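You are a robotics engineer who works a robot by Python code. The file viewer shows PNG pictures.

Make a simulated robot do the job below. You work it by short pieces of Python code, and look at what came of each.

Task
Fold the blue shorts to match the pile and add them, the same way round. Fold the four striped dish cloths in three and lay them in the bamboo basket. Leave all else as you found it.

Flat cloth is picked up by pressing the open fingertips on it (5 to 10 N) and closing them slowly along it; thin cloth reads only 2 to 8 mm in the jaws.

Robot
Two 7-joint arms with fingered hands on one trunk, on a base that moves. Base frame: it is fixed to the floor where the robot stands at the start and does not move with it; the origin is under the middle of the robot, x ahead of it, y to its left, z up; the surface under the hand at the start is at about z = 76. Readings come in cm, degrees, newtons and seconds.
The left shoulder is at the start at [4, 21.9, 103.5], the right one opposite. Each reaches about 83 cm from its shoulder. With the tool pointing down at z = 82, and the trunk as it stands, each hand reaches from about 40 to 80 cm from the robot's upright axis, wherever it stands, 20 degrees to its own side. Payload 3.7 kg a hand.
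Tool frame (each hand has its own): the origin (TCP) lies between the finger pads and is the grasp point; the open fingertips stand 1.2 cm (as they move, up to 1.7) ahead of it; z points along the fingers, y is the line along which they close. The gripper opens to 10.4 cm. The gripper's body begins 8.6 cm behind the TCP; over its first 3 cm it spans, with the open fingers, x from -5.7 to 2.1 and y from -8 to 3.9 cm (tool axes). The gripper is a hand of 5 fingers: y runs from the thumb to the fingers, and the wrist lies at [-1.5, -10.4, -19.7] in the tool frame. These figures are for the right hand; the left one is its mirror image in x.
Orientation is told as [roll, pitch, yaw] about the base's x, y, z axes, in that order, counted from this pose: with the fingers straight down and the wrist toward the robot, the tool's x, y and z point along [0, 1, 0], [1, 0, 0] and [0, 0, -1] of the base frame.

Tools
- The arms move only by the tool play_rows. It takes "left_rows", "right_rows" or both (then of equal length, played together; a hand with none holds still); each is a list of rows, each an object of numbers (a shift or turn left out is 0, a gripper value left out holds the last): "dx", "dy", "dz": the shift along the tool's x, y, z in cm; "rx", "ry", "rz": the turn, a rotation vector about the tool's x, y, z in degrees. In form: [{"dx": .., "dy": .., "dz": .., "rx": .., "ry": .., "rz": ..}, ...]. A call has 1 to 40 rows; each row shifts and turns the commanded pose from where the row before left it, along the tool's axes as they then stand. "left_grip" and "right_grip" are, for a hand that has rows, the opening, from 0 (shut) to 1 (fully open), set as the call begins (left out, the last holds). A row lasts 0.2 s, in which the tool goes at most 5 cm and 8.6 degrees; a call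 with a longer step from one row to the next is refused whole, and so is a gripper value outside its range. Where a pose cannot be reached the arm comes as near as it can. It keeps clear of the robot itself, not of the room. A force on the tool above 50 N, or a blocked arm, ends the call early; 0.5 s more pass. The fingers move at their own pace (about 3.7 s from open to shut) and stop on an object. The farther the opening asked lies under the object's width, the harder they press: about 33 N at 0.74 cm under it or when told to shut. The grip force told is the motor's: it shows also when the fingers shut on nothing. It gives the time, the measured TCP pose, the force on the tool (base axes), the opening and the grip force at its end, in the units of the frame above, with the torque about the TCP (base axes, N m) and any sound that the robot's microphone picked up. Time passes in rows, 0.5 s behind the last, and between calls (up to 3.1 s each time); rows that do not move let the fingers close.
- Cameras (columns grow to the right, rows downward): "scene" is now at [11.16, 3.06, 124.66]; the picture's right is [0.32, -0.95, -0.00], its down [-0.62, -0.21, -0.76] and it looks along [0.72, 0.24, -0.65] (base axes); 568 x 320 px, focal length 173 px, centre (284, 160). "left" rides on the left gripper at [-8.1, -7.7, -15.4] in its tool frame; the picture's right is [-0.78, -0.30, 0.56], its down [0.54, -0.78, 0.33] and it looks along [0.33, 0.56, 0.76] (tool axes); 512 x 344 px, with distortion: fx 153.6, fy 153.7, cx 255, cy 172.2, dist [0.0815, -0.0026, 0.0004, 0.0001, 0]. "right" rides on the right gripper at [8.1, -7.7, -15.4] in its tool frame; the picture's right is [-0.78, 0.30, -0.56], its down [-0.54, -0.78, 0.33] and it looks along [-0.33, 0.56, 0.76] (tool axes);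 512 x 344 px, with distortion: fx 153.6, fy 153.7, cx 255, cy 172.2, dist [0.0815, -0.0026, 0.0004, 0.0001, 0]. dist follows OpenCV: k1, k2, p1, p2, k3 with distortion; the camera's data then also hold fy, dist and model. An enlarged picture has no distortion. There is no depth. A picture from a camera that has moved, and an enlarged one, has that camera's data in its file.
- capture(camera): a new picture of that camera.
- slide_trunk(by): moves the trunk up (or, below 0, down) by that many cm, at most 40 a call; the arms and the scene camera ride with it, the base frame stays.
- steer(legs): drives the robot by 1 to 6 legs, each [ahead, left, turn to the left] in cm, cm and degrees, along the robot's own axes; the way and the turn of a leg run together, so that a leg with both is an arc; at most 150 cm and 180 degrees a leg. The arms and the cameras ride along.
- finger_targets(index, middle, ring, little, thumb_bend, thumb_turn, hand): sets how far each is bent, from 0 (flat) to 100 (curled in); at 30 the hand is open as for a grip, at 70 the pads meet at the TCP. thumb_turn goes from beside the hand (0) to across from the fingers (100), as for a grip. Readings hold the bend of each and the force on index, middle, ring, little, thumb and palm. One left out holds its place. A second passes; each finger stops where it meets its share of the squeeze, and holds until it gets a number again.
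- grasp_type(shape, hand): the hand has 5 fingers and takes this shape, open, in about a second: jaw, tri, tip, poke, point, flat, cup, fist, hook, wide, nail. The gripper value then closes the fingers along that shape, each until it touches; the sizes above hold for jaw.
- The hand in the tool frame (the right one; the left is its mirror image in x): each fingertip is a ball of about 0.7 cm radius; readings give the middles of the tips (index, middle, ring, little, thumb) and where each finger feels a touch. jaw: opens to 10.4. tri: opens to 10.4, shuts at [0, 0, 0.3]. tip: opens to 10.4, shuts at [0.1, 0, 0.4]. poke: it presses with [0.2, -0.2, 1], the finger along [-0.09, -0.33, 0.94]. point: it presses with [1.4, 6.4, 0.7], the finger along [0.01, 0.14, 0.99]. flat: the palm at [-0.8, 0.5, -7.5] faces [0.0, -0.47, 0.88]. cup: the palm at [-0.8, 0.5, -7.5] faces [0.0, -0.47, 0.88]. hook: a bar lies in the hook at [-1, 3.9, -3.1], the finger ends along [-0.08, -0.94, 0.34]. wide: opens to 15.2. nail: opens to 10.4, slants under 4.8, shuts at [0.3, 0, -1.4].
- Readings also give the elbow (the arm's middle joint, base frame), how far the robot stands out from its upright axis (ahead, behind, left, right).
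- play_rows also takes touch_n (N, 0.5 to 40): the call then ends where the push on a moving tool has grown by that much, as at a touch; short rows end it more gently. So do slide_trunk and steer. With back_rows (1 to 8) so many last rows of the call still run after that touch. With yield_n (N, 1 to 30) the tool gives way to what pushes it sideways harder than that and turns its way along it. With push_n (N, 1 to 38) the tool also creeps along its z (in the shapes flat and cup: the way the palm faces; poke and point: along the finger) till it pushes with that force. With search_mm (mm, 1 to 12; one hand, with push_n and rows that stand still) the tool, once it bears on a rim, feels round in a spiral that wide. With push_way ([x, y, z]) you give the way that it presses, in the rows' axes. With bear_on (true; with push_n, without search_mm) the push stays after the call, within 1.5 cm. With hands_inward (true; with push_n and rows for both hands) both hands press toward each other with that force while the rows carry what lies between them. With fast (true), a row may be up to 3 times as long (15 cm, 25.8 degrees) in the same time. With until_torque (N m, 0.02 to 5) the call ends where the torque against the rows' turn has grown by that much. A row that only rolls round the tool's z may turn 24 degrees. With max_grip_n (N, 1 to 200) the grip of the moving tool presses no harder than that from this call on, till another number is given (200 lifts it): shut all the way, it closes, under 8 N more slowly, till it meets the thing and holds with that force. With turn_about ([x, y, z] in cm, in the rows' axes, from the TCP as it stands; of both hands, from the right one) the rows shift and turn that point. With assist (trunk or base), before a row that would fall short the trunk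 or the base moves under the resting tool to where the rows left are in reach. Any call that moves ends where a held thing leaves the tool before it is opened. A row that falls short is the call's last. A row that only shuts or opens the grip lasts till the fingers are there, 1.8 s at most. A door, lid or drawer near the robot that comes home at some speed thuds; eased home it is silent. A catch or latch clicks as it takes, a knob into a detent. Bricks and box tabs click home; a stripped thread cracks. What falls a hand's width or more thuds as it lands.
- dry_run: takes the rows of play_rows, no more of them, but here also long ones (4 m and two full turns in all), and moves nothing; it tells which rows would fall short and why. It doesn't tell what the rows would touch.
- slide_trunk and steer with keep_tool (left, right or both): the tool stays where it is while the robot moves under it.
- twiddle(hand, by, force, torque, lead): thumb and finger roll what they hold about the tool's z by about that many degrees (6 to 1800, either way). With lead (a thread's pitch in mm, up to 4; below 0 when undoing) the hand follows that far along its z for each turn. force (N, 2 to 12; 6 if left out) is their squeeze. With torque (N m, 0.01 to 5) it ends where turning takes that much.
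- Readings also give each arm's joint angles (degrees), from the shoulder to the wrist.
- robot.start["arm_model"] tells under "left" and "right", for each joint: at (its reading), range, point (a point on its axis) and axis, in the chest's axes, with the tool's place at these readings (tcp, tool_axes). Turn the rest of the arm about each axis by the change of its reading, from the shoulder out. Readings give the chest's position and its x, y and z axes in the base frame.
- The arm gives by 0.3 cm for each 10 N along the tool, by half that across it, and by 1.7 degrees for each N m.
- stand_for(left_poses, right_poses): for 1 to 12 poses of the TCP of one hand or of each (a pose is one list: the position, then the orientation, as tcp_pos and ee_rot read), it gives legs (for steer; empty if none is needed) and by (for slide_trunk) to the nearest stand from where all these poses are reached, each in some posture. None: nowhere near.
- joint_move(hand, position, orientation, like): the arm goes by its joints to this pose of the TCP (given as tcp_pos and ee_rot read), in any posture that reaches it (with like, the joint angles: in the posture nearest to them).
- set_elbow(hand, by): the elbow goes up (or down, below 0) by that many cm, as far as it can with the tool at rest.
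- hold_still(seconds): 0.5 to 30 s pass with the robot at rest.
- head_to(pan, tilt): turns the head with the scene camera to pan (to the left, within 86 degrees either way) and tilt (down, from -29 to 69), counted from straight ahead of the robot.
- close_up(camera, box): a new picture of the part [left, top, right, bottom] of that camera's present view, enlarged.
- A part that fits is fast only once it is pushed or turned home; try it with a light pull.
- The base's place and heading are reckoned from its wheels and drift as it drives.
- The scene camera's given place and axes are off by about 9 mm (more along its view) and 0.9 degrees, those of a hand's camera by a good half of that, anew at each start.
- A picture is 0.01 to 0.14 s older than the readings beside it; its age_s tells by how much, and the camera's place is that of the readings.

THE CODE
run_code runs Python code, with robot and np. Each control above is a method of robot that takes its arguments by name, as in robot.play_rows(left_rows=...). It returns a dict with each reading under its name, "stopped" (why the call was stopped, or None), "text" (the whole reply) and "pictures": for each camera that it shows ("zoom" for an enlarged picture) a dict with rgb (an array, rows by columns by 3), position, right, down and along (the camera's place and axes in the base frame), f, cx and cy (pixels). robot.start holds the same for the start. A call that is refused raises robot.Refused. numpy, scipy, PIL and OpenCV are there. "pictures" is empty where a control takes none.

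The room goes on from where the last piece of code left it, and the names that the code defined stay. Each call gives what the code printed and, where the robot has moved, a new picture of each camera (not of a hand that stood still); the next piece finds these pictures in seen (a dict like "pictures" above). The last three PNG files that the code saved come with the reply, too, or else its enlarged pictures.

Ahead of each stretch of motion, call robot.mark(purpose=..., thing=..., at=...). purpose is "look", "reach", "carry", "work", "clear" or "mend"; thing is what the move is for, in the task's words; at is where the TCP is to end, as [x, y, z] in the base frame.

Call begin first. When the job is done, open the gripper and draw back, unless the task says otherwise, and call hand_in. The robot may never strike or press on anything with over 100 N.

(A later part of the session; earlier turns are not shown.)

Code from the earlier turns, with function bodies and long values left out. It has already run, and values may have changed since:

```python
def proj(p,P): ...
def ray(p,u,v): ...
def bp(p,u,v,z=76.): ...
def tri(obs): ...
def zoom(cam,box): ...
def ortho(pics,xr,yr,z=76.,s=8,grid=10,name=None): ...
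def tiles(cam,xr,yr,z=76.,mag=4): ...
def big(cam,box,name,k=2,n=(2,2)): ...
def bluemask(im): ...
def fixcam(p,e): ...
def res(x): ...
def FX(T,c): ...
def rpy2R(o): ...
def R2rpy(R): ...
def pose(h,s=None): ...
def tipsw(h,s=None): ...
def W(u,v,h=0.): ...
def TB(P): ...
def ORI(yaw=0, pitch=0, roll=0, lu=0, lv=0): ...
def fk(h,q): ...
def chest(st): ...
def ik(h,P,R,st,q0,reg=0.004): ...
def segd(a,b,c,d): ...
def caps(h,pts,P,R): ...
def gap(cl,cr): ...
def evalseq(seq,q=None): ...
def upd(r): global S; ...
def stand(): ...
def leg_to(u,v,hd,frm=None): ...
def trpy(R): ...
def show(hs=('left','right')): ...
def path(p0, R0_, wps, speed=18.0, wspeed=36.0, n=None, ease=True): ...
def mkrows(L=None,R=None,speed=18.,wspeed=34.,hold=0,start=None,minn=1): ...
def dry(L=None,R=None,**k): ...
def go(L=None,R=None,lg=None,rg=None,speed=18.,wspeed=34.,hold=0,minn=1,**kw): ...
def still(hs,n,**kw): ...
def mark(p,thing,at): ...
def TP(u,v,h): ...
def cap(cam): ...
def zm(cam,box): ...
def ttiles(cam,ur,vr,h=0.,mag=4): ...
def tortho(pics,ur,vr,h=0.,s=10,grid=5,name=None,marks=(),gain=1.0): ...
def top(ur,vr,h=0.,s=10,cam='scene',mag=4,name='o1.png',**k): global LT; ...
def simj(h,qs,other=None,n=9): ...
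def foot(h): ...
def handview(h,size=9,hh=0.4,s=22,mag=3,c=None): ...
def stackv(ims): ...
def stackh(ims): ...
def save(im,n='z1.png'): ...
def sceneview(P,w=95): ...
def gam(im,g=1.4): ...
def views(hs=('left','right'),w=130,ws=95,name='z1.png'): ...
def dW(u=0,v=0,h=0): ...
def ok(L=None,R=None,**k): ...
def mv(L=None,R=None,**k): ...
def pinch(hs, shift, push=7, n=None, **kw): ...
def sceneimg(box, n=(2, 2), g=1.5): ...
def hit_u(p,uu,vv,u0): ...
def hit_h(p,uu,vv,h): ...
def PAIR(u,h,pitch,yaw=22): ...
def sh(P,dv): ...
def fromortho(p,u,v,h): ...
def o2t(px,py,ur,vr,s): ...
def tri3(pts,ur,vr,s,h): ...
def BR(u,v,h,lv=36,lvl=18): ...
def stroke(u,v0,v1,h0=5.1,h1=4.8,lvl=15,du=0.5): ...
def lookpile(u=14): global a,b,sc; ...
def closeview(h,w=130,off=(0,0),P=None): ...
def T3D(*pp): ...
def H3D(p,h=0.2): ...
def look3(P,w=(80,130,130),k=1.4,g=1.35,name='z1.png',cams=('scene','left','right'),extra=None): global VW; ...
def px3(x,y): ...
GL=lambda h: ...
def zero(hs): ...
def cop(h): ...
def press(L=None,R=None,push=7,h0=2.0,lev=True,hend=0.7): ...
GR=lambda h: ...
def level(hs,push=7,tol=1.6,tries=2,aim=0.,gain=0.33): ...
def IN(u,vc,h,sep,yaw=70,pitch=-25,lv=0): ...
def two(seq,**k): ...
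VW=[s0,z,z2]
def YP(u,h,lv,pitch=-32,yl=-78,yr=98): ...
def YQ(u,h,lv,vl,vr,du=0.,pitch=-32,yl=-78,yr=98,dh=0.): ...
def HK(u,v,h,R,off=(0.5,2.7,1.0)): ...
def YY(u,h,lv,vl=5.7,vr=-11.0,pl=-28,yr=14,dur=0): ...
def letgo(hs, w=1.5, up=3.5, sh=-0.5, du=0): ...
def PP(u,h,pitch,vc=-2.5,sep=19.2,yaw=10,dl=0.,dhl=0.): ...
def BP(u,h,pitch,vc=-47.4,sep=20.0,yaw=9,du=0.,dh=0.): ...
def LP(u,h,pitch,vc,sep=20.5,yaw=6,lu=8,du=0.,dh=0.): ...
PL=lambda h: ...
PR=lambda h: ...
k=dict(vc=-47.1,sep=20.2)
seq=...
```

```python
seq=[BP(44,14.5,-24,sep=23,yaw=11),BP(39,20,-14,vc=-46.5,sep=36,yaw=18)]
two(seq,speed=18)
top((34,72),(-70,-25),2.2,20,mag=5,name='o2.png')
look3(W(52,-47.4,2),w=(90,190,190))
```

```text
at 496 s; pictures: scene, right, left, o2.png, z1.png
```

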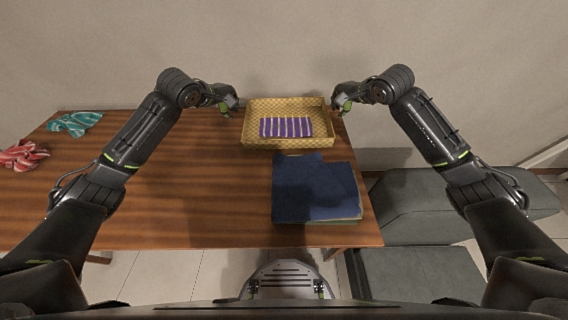

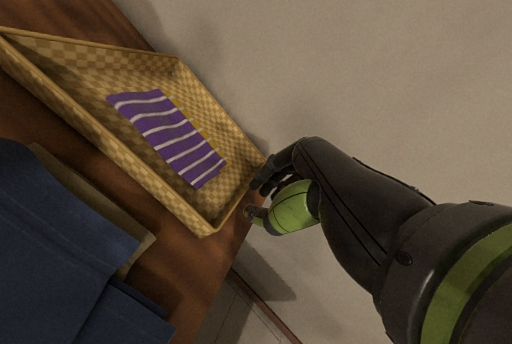

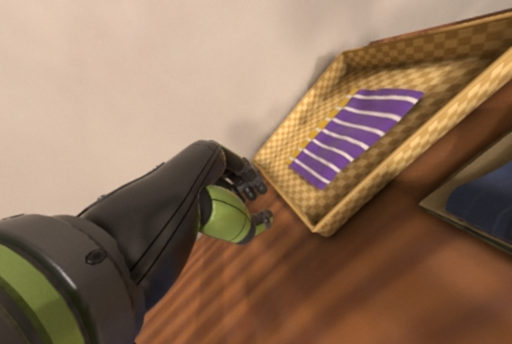

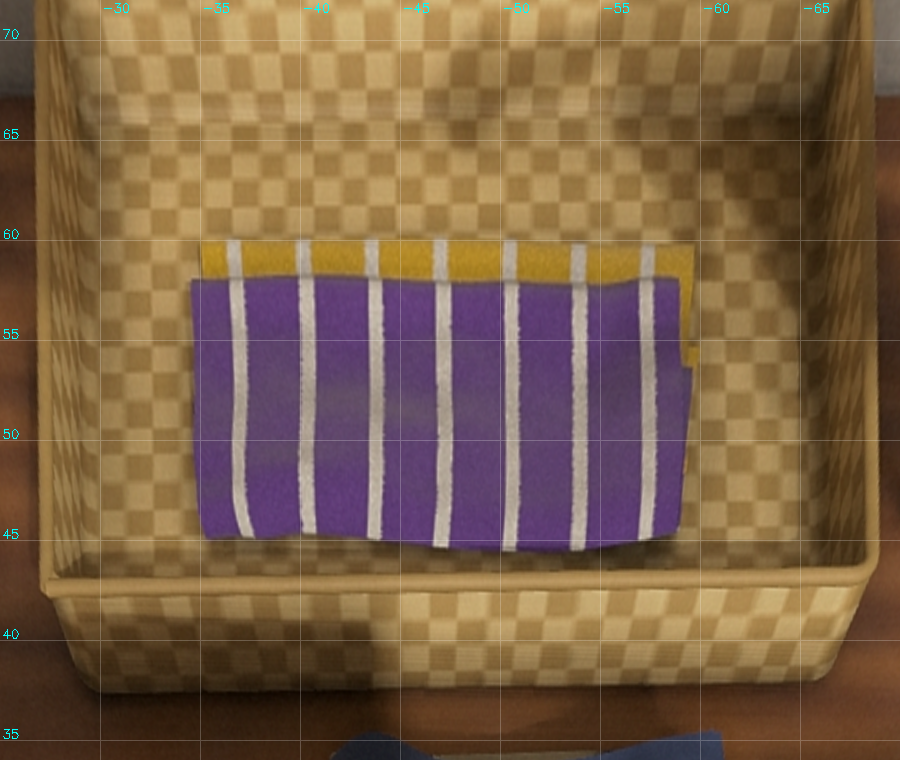

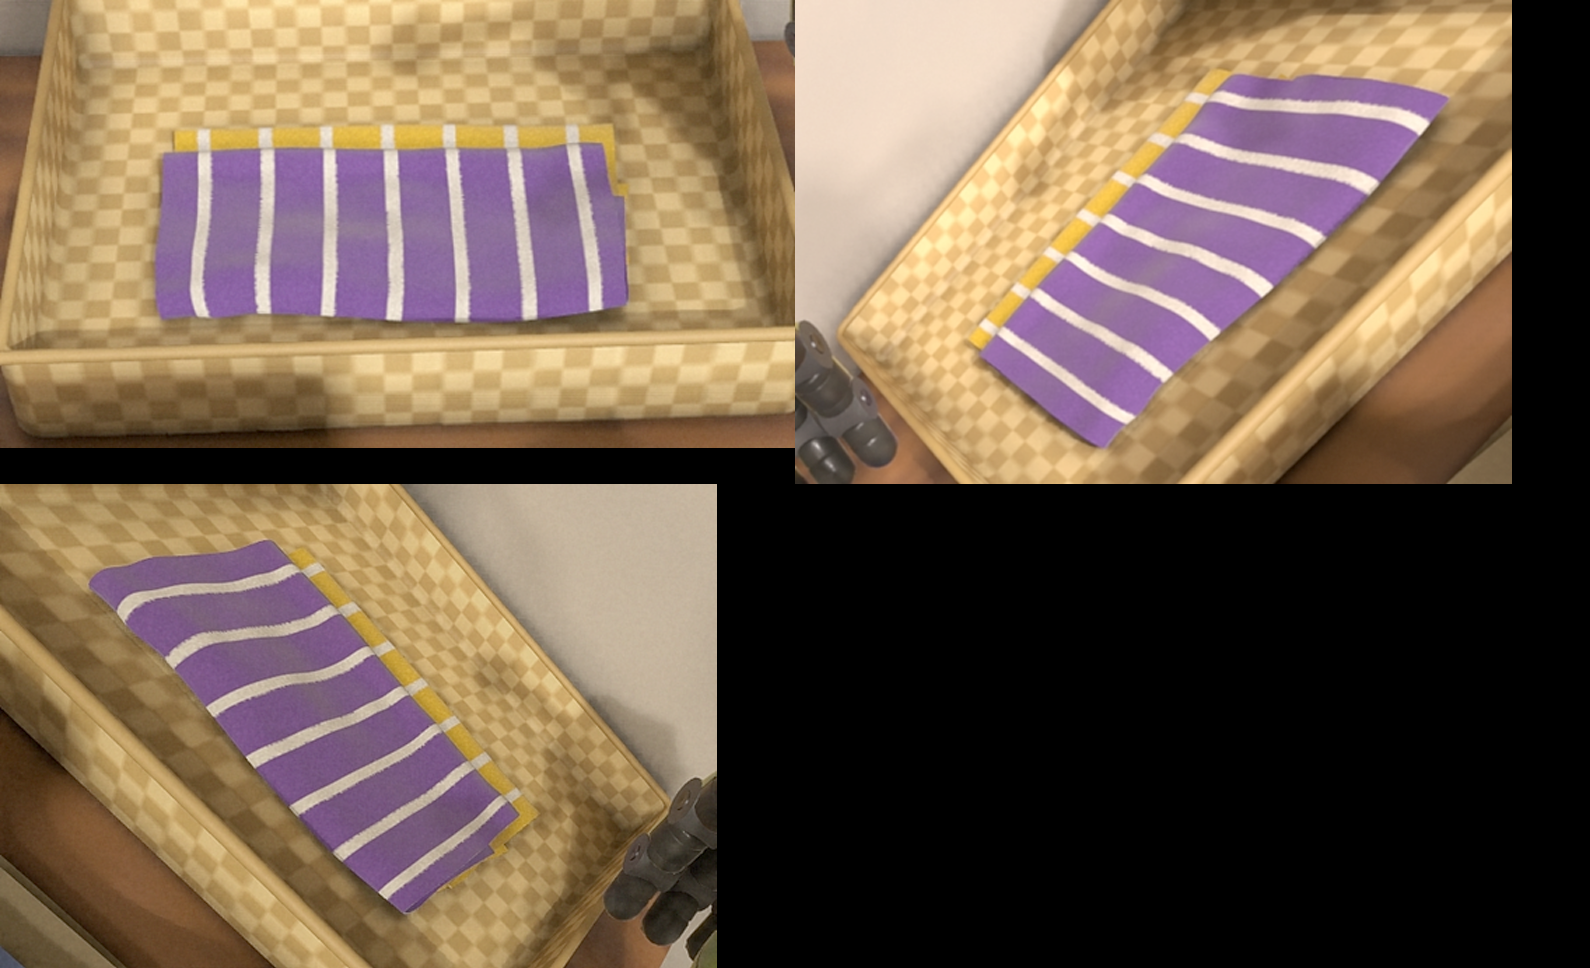

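```python
for n,pp in [('near L corner',[(161,318),(1103,447),(90,584)]),('near R corner',[(627,302),(1448,97),(408,913)]),('far L corner',[(164,153),(981,355),(270,542)]),('far R corner',[(602,143),(1232,76),(518,812)]),('A corner R',[(624,197),(1302,76),(493,852)]),('near st4',[(395,320),(1268,293),(250,763)]),('near st6',[(530,319),(1375,190),(340,855)]),('yellow far R',[(612,124),(1212,70),(536,815)]),('yellow far L',[(175,131),(971,343),(303,549)])]:
    print(n,end=' ');T3D(*pp)
look3(W(52,-58.5,2),w=(40,60,80),extra=[closeview('left',80,P=W(52,-35.5,2))])
```

```text
near L corner [ 46.54 -35.     0.95] [0.11 0.16 0.26]
near R corner [ 45.85 -59.01   1.93] [0.09 0.27 0.26]
far L corner [ 57.76 -34.61   2.36] [0.05 0.23 0.2 ]
far R corner [ 57.69 -58.78   2.55] [0.06 0.32 0.32]
A corner R [ 53.89 -59.69   1.9 ] [0.04 0.33 0.29]
near st4 [ 46.12 -47.06   0.72] [0.04 0.24 0.22]
near st6 [ 45.85 -54.06   0.92] [0.02 0.34 0.35]
yellow far R [ 60.3  -59.77   1.65] [0.1  0.19 0.09]
yellow far L [ 60.4  -34.92   1.67] [0.11 0.41 0.3 ]
at 496 s; pictures: z1.png
```

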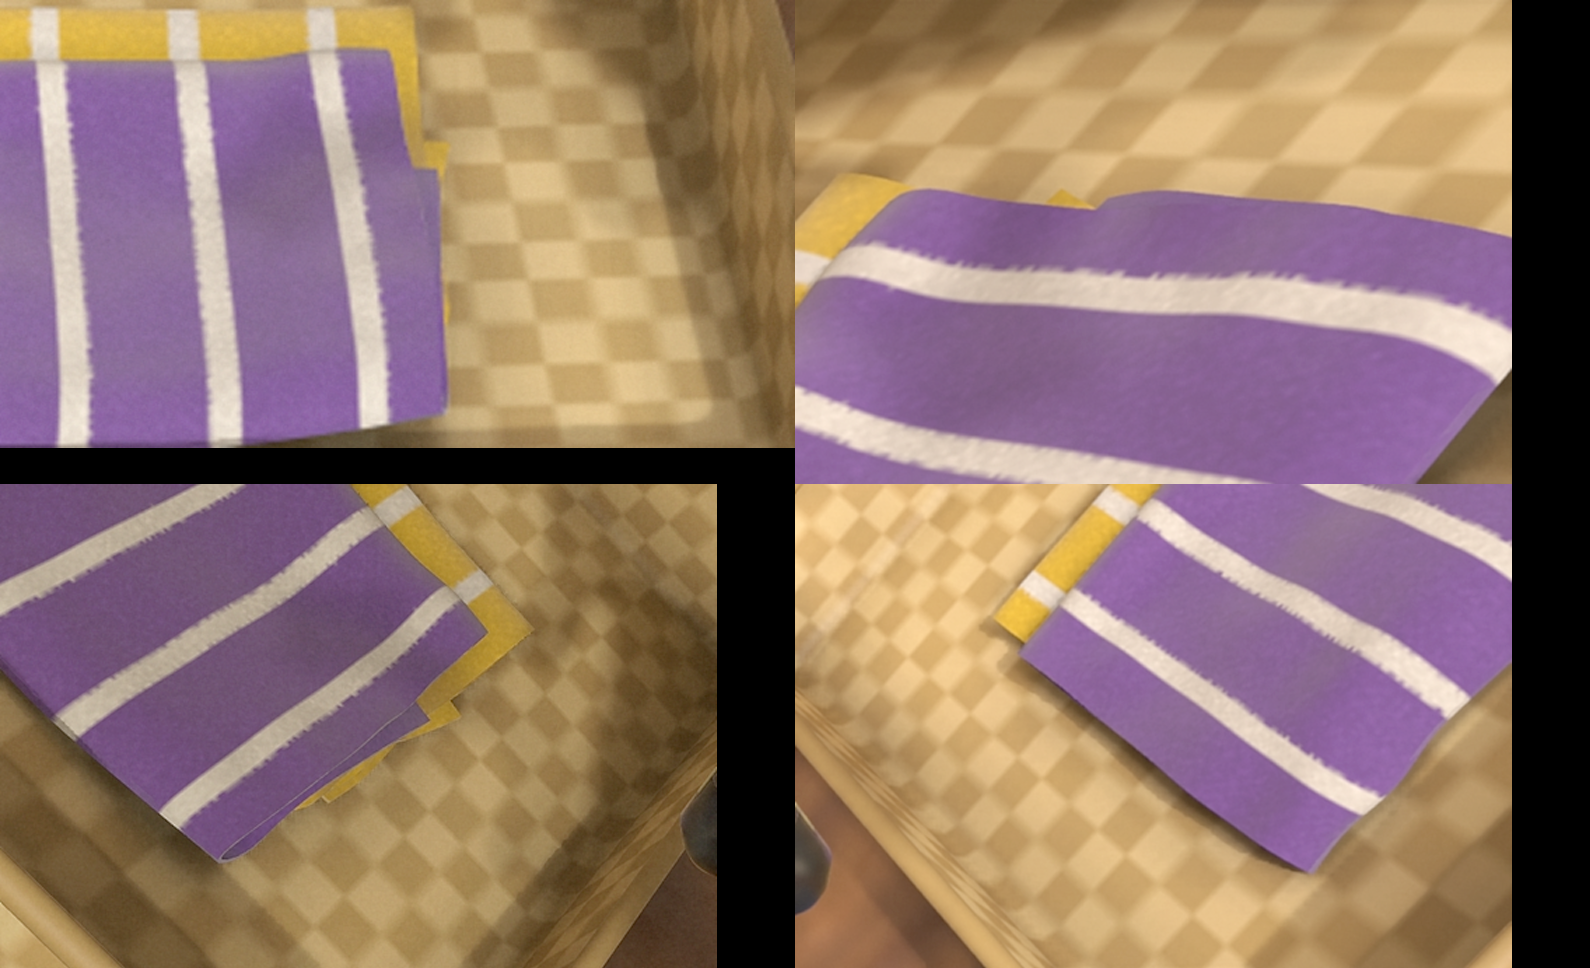

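```python
mark('reach','teal dish cloth',W(39,57,20))
r=upd(robot.steer(legs=[leg_to(-21.3,39.5,0)]))
show()
top((24,72),(44,84),1.0,22,mag=6,name='o2.png',gain=1.3)
look3(W(54,58,1),w=(70,200,110))
```

```text
t 500.4 stand (np.float64(-23.2), np.float64(40.0), np.float64(0.8), 114.95)
L uvh [36.5  57.8  20.06] rpy [  4. -13. -17.] F [-0.2, 0.2, -0.1] w 1.88 g 0.0 ff [0.1, 0.0, 0.0, 0.0, 0.1, 0.0] q [ 54  36 -41 102  38 -74  25] el [ 3. 80. 24.]
R uvh [37.32 21.69 19.93] rpy [ -4. -13.  20.] F [0.3, -0.1, -0.6] w 1.79 g 0.0 ff [0.0, 0.0, 0.0, 0.0, 0.1, 0.1] q [ 52  37 -38 101  40 -73  20] el [ 3.  0. 24.]
at 500 s; pictures: scene, right, left, o2.png, z1.png
```

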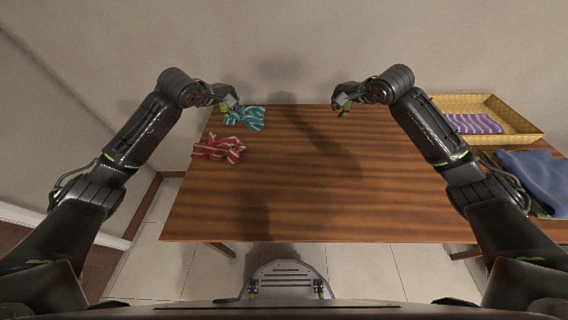

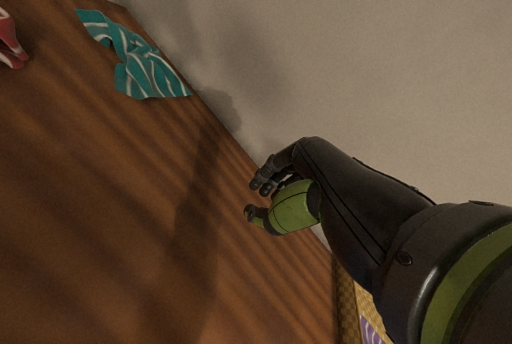

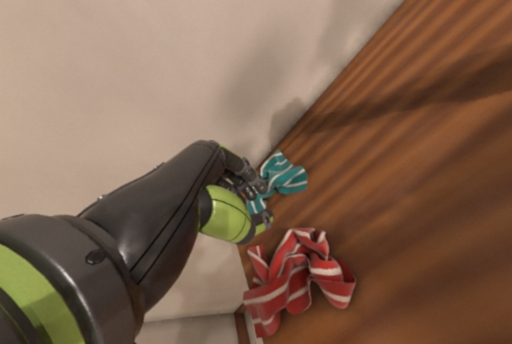

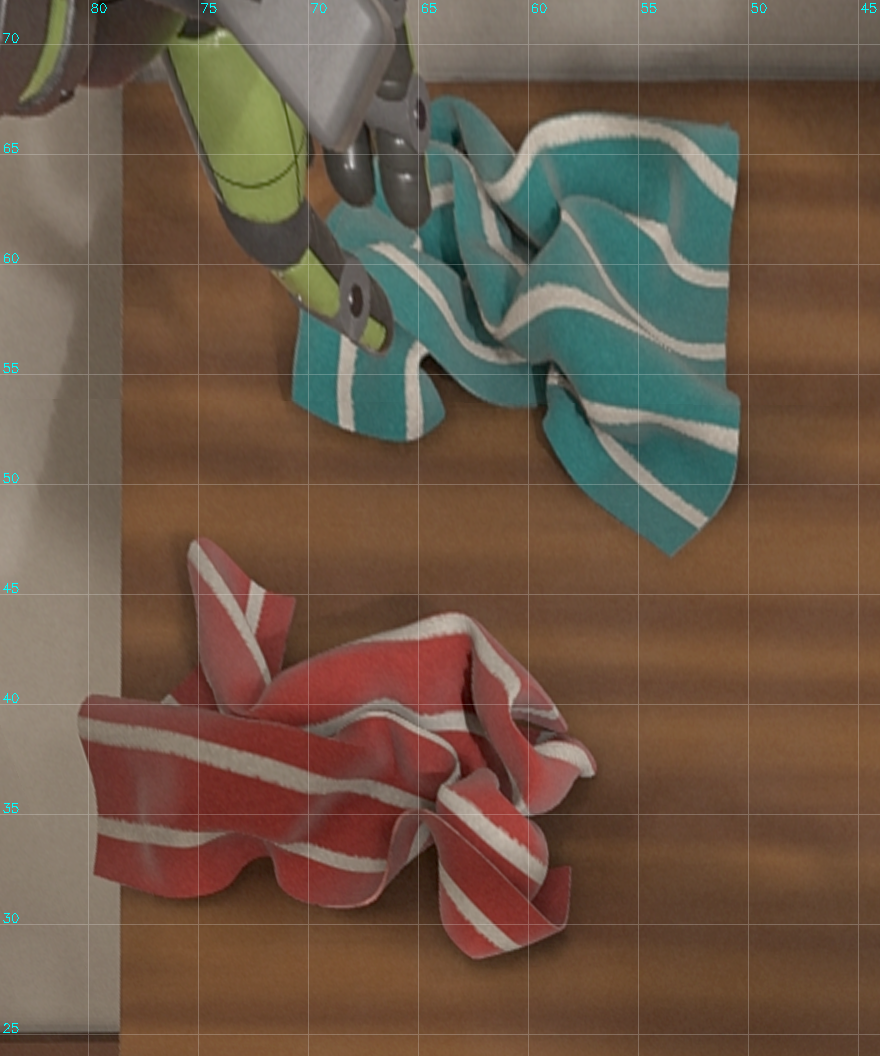

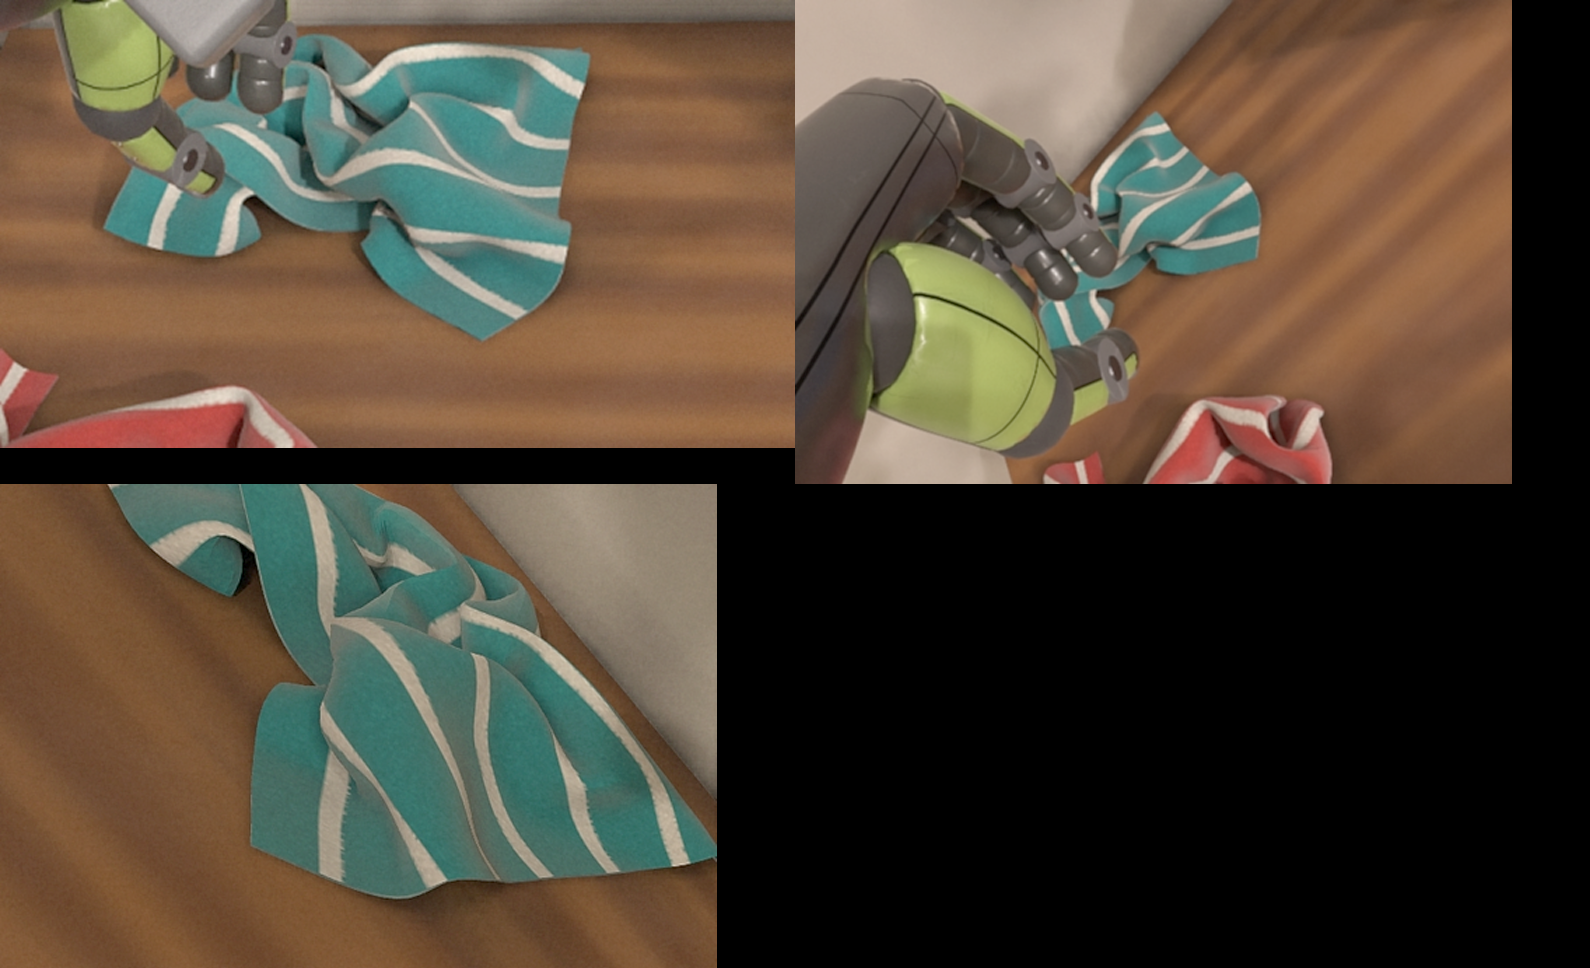

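```python
look3(W(32,60,1.5),w=(40,90,60),extra=[closeview('left',200,P=W(36,69,1.5))],name='o1.png');VW1=list(VW)
look3(W(35,77,0.5),w=(45,100,50),extra=[sceneview(W(37,69,1),75)])
```

```text
at 500 s; pictures: o1.png, z1.png
```

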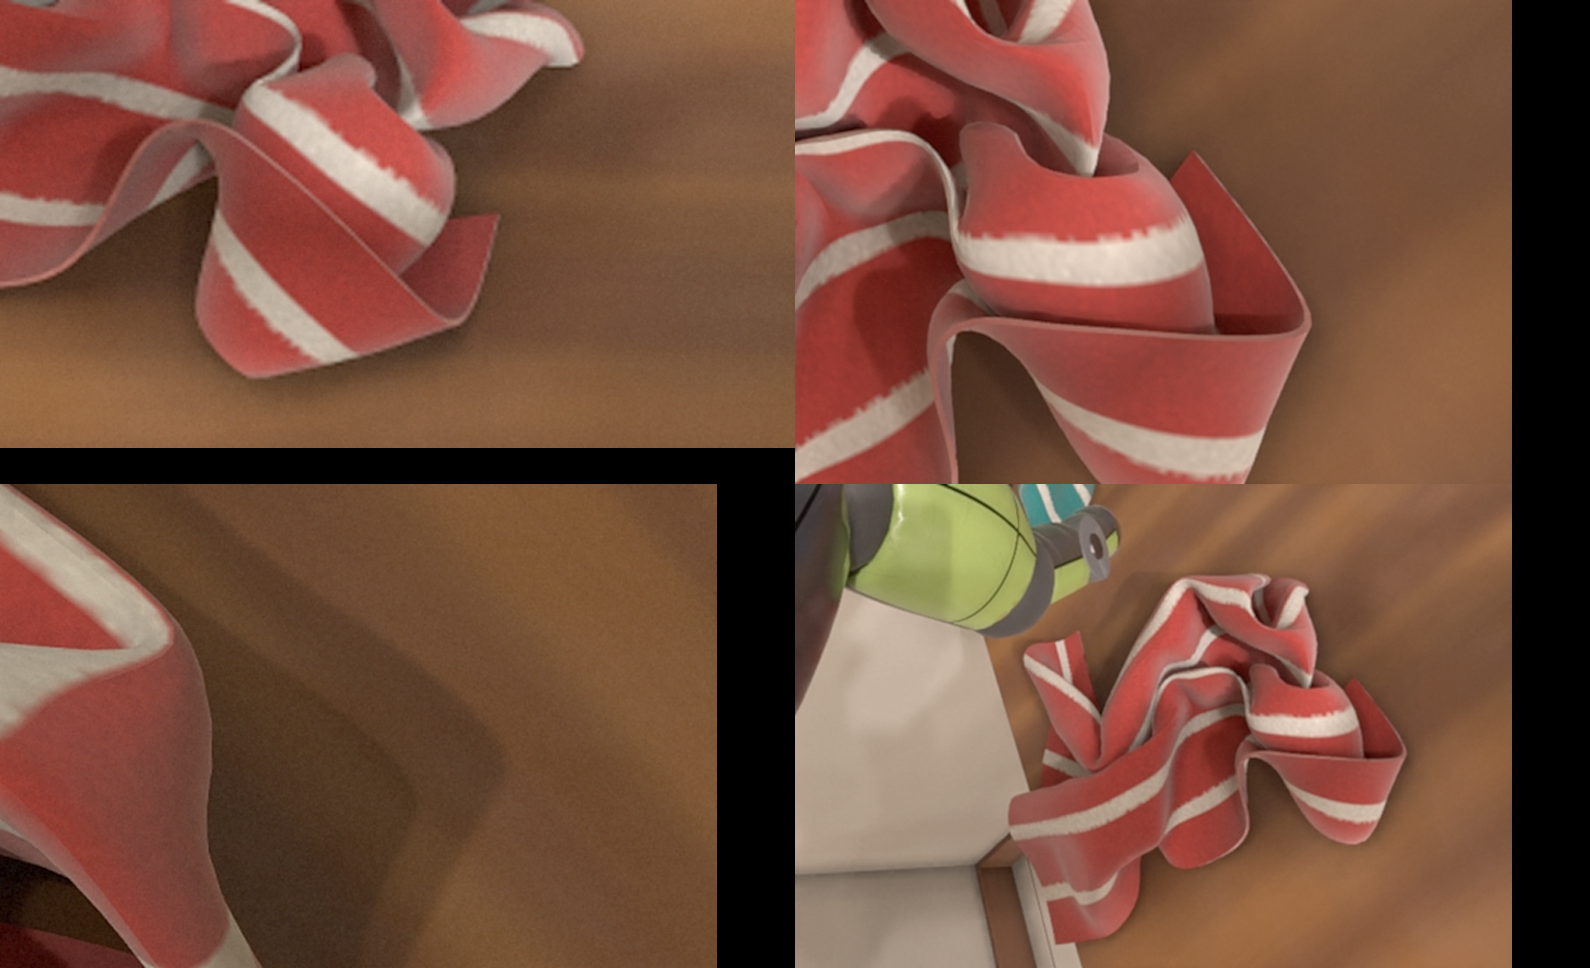

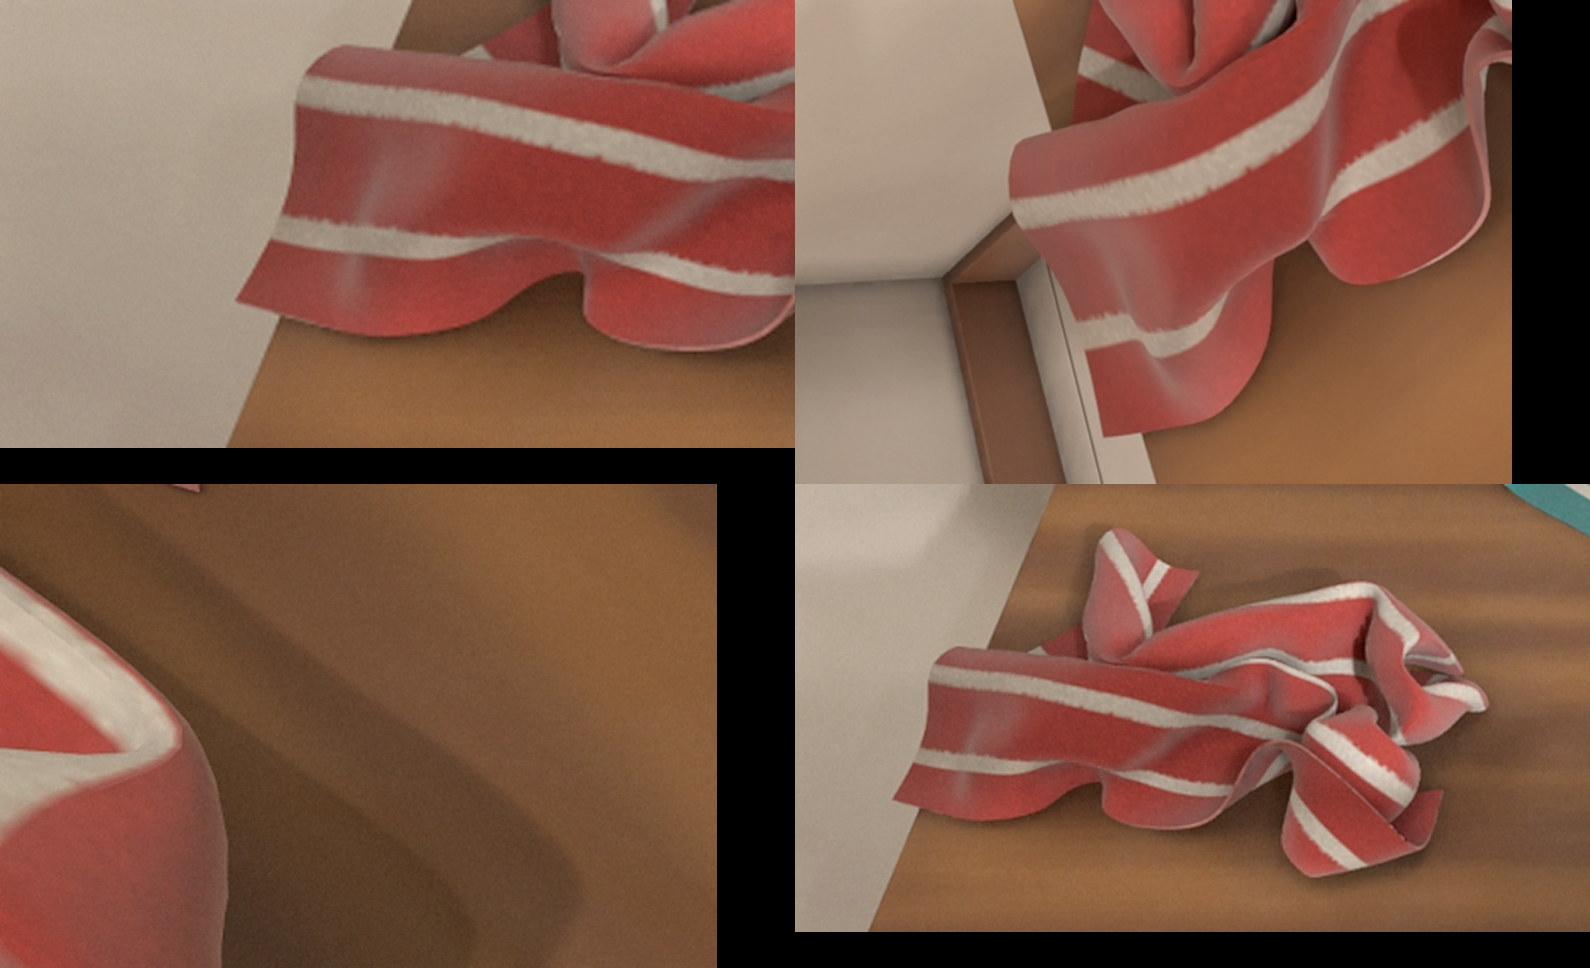

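```python
import inspect
r=robot.capture(camera='scene')
from PIL import Image
Image.fromarray(r['pictures']['scene']['rgb']).resize((1136,640),Image.LANCZOS).save('s0.png')
im=top((20,70),(42,88),h=0.5,s=22,mag=5,name='o1.png')
show()
print(stand())
import dis
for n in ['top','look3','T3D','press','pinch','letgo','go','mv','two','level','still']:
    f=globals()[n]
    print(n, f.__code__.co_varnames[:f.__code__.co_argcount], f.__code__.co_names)
```

```text
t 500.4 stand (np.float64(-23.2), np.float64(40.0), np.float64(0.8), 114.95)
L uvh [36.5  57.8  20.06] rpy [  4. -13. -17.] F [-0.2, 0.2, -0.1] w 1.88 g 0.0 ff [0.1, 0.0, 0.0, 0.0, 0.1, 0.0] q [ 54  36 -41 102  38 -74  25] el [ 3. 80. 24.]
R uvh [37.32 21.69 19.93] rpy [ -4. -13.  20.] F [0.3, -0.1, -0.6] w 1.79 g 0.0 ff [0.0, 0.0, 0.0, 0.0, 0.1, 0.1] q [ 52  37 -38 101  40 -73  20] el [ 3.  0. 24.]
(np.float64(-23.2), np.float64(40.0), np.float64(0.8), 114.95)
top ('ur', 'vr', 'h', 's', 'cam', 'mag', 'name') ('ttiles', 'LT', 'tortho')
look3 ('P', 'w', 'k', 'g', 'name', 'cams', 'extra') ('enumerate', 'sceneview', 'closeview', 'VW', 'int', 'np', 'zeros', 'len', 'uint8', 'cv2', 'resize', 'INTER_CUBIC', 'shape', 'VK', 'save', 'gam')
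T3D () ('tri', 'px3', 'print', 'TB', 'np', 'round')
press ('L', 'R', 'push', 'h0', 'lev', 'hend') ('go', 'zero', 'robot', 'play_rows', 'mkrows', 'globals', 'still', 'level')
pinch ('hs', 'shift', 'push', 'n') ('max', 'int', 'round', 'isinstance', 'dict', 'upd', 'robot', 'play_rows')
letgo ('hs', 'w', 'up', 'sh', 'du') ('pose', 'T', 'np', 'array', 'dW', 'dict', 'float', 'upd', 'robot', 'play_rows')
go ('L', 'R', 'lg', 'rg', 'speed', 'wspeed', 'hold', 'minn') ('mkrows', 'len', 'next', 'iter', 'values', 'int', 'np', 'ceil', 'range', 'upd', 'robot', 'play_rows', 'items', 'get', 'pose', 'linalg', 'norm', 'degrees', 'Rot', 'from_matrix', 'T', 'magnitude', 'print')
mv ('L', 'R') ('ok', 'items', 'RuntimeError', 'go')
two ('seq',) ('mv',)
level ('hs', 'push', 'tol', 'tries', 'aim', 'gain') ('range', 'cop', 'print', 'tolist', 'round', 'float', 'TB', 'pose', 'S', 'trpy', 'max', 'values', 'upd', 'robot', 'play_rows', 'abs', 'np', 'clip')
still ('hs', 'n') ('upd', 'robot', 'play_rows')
at 500 s; pictures: s0.png, o1.png
```

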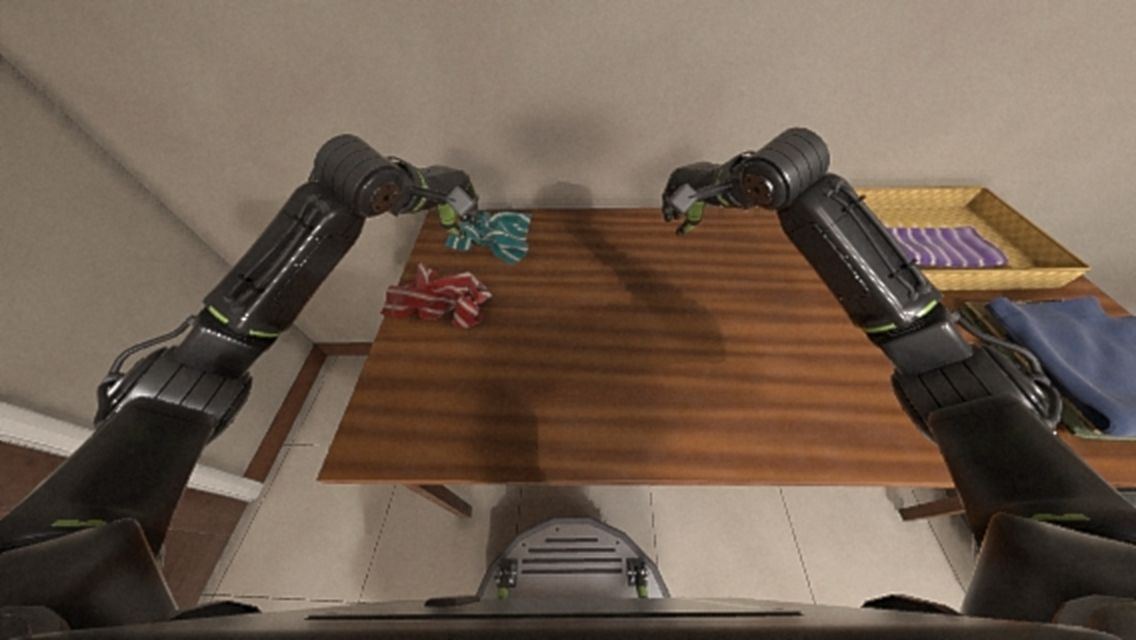

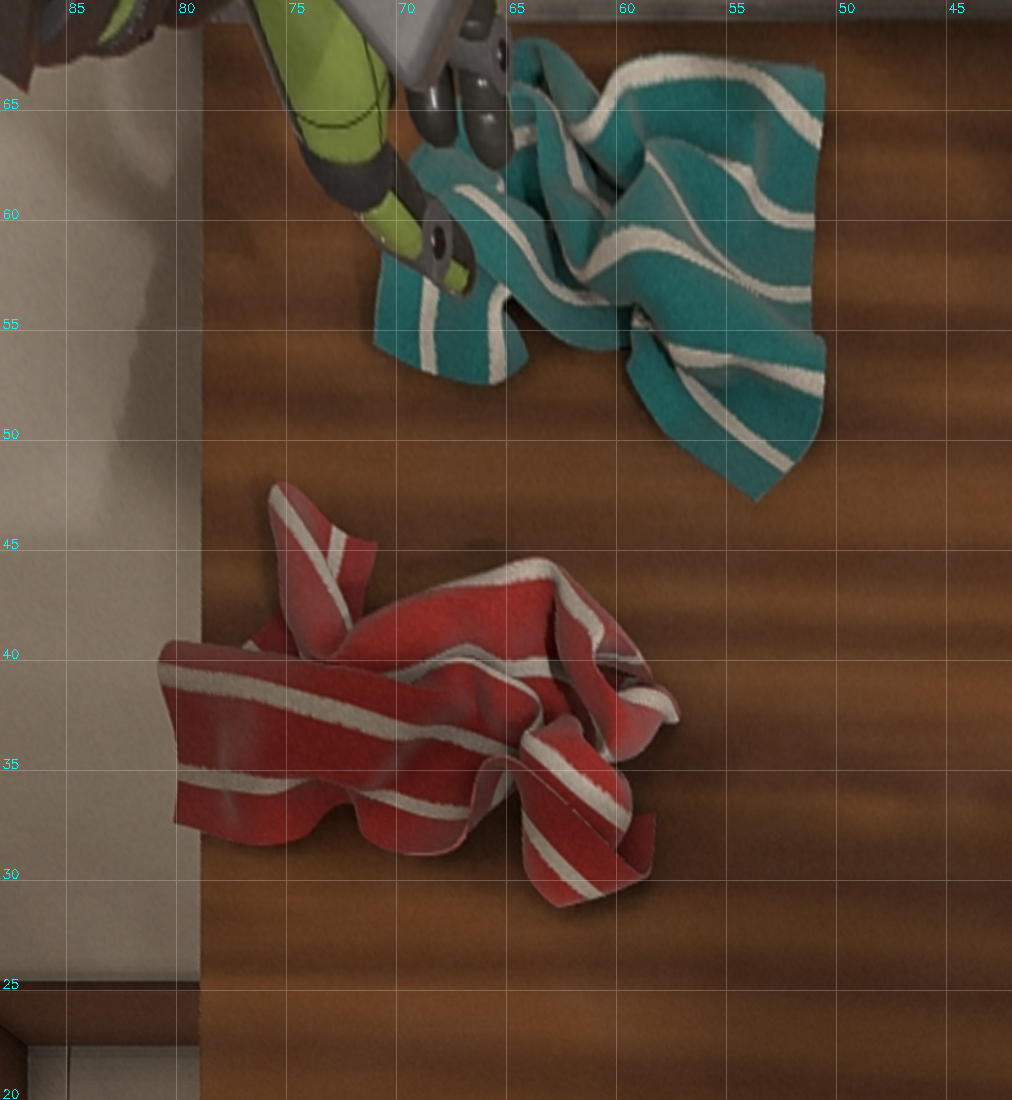

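```python
look3(W(32,60,1.5),w=(50,110,60),k=1.3,name='z1.png')
```

```text
at 500 s; pictures: z1.png
```

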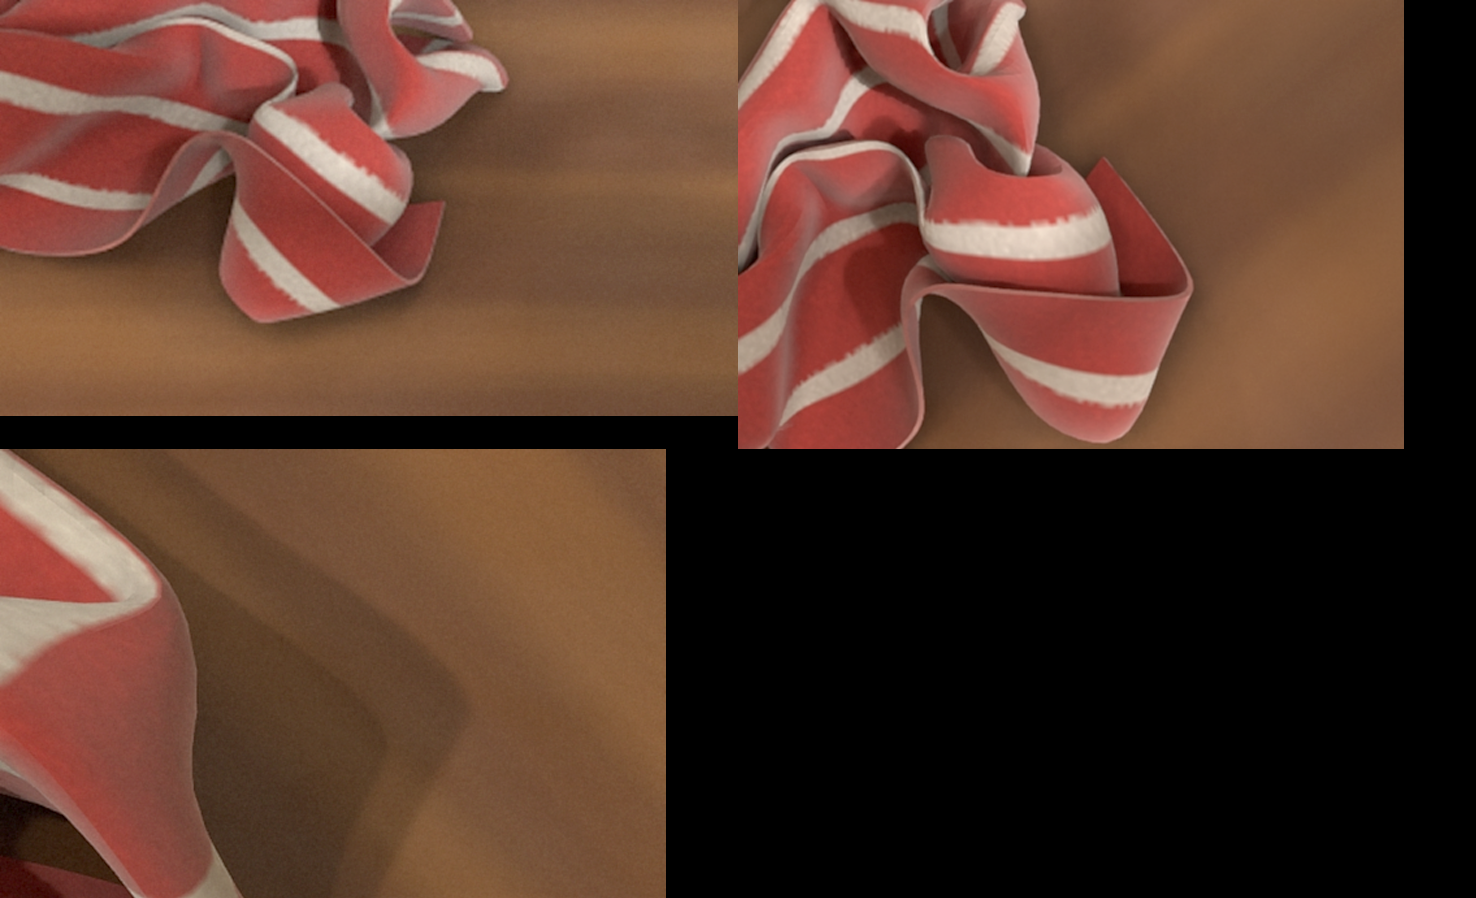

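```python
T3D((443,202),(1104,157))
T3D((416,281),(1190,292))
T3D((225,133),(925,287))
look3(W(32,60,1.5),w=(50,110,170),k=1.3,name='z1.png')
```

```text
[33.2  58.38  0.27] [0.03 0.03]
[29.71 58.58  1.14] [0.19 0.19]
[32.45 63.42  4.28] [0.05 0.05]
at 500 s; pictures: z1.png
```

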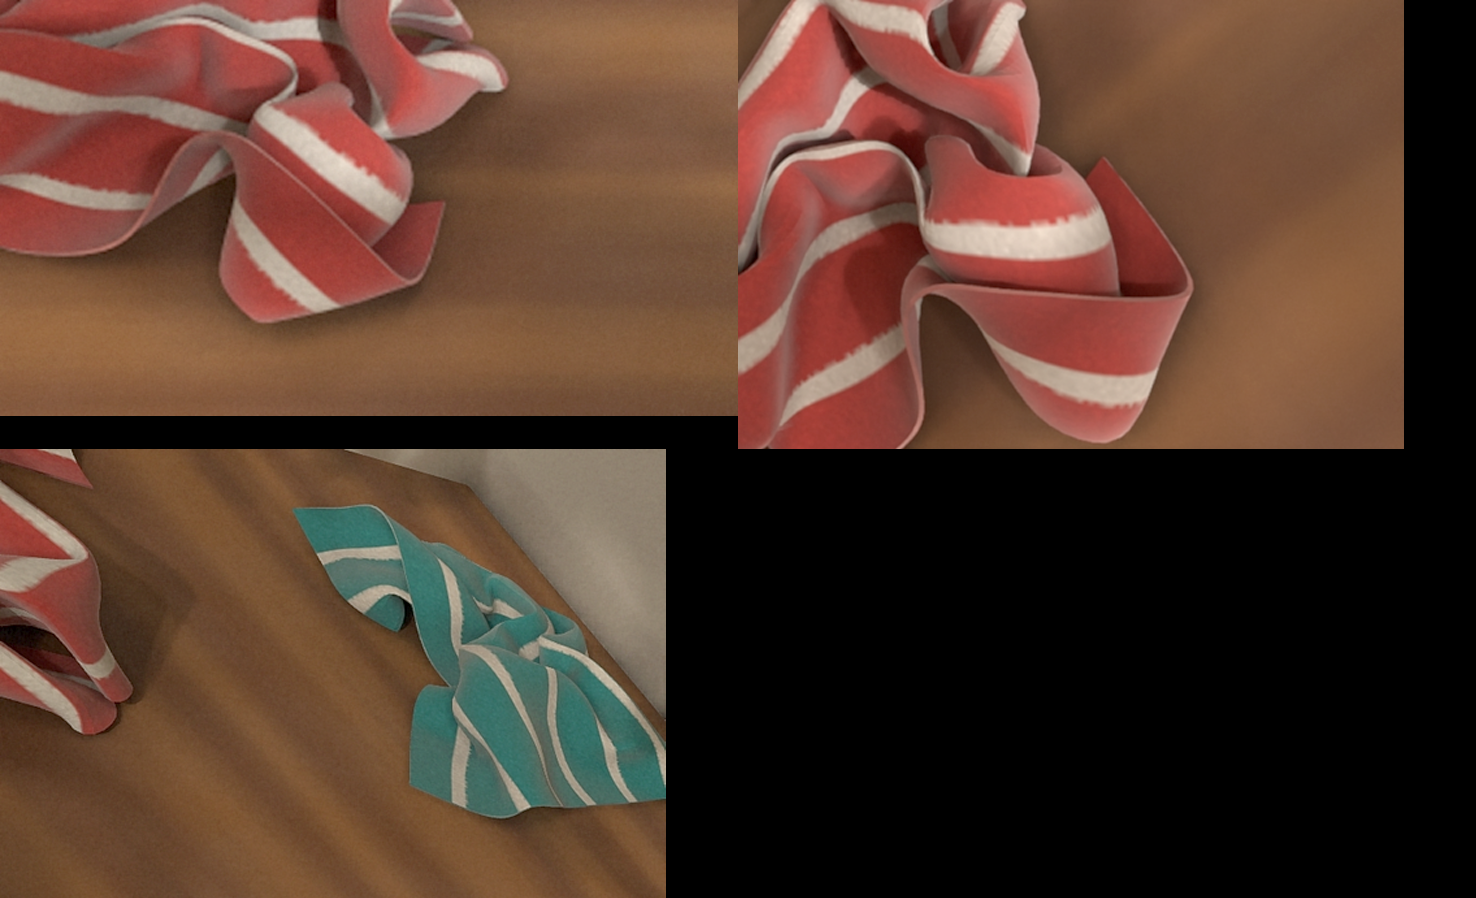

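```python
look3(W(52,62,1.0),w=(70,150,90),k=1.3,name='z1.png')
```

```text
at 500 s; pictures: z1.png
```

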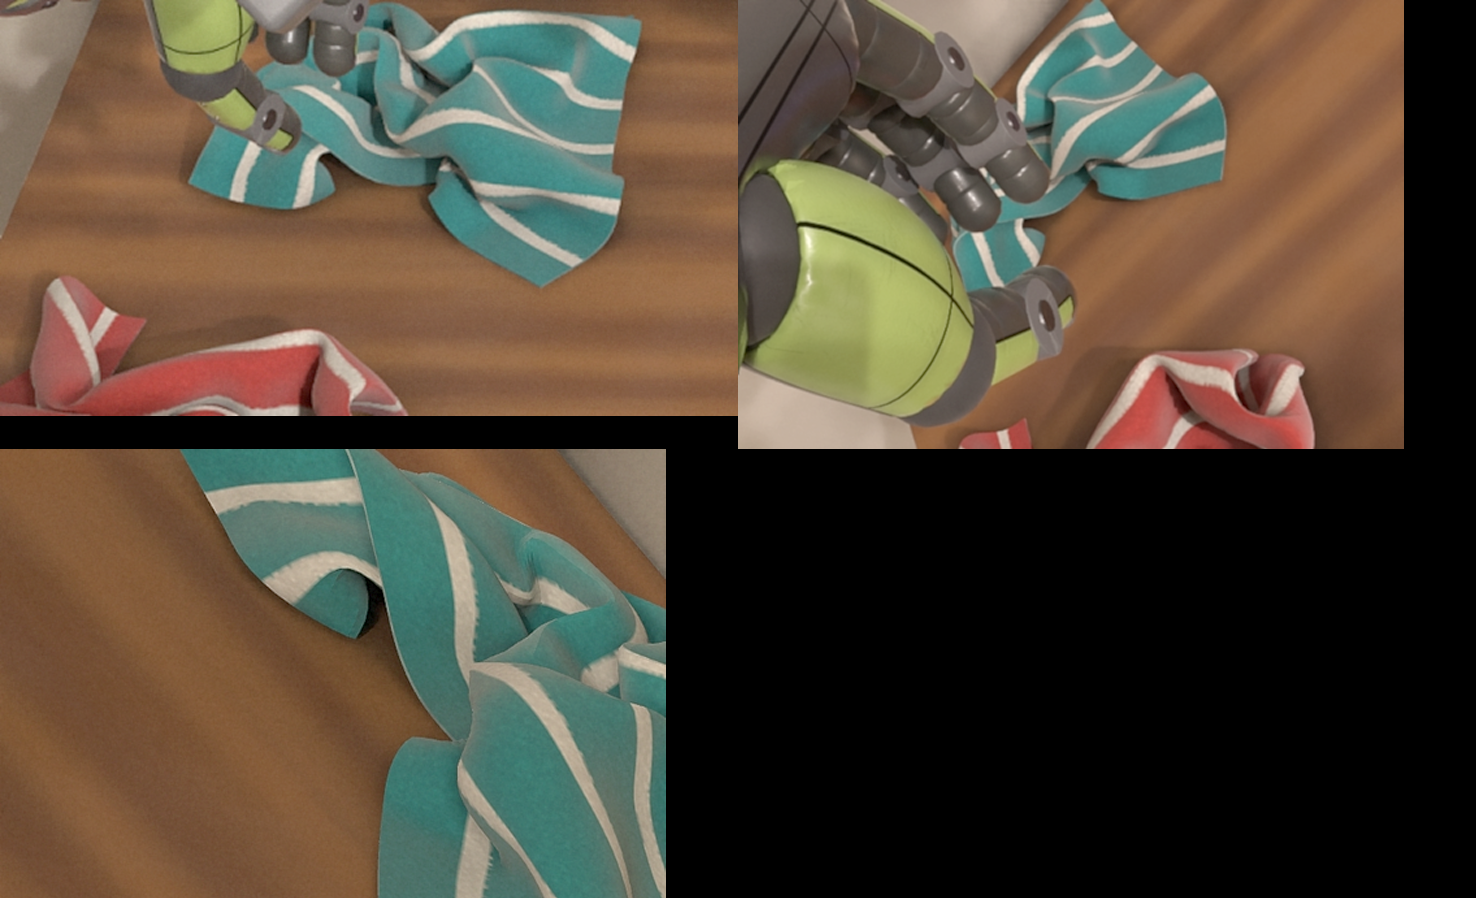

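```python
T3D((541,288),(1223,179))
T3D((640,20),(1098,2))
look3(W(54,68,1.0),w=(70,150,130),k=1.3,name='z1.png')
import dis,io
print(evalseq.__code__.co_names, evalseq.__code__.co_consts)
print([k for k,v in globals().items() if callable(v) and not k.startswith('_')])
```

```text
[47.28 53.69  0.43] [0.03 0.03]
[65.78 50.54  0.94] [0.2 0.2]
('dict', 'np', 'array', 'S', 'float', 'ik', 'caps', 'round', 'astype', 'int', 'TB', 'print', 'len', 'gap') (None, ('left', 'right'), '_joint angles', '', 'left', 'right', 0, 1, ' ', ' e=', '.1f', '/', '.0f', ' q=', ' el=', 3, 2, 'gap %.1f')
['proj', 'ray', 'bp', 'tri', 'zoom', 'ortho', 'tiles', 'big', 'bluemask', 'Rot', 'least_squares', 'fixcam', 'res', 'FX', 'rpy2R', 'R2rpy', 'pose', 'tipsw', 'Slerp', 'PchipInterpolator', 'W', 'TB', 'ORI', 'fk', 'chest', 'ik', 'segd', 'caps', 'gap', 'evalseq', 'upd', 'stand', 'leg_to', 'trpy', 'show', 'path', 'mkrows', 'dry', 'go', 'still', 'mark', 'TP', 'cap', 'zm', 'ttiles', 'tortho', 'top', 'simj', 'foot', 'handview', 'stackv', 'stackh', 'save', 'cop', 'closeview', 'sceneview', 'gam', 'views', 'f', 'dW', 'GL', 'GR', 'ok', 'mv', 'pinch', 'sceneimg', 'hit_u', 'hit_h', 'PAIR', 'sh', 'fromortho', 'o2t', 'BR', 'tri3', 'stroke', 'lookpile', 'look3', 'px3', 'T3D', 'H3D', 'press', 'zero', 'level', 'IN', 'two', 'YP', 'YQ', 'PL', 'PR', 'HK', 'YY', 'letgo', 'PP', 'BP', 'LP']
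at 500 s; pictures: z1.png
```

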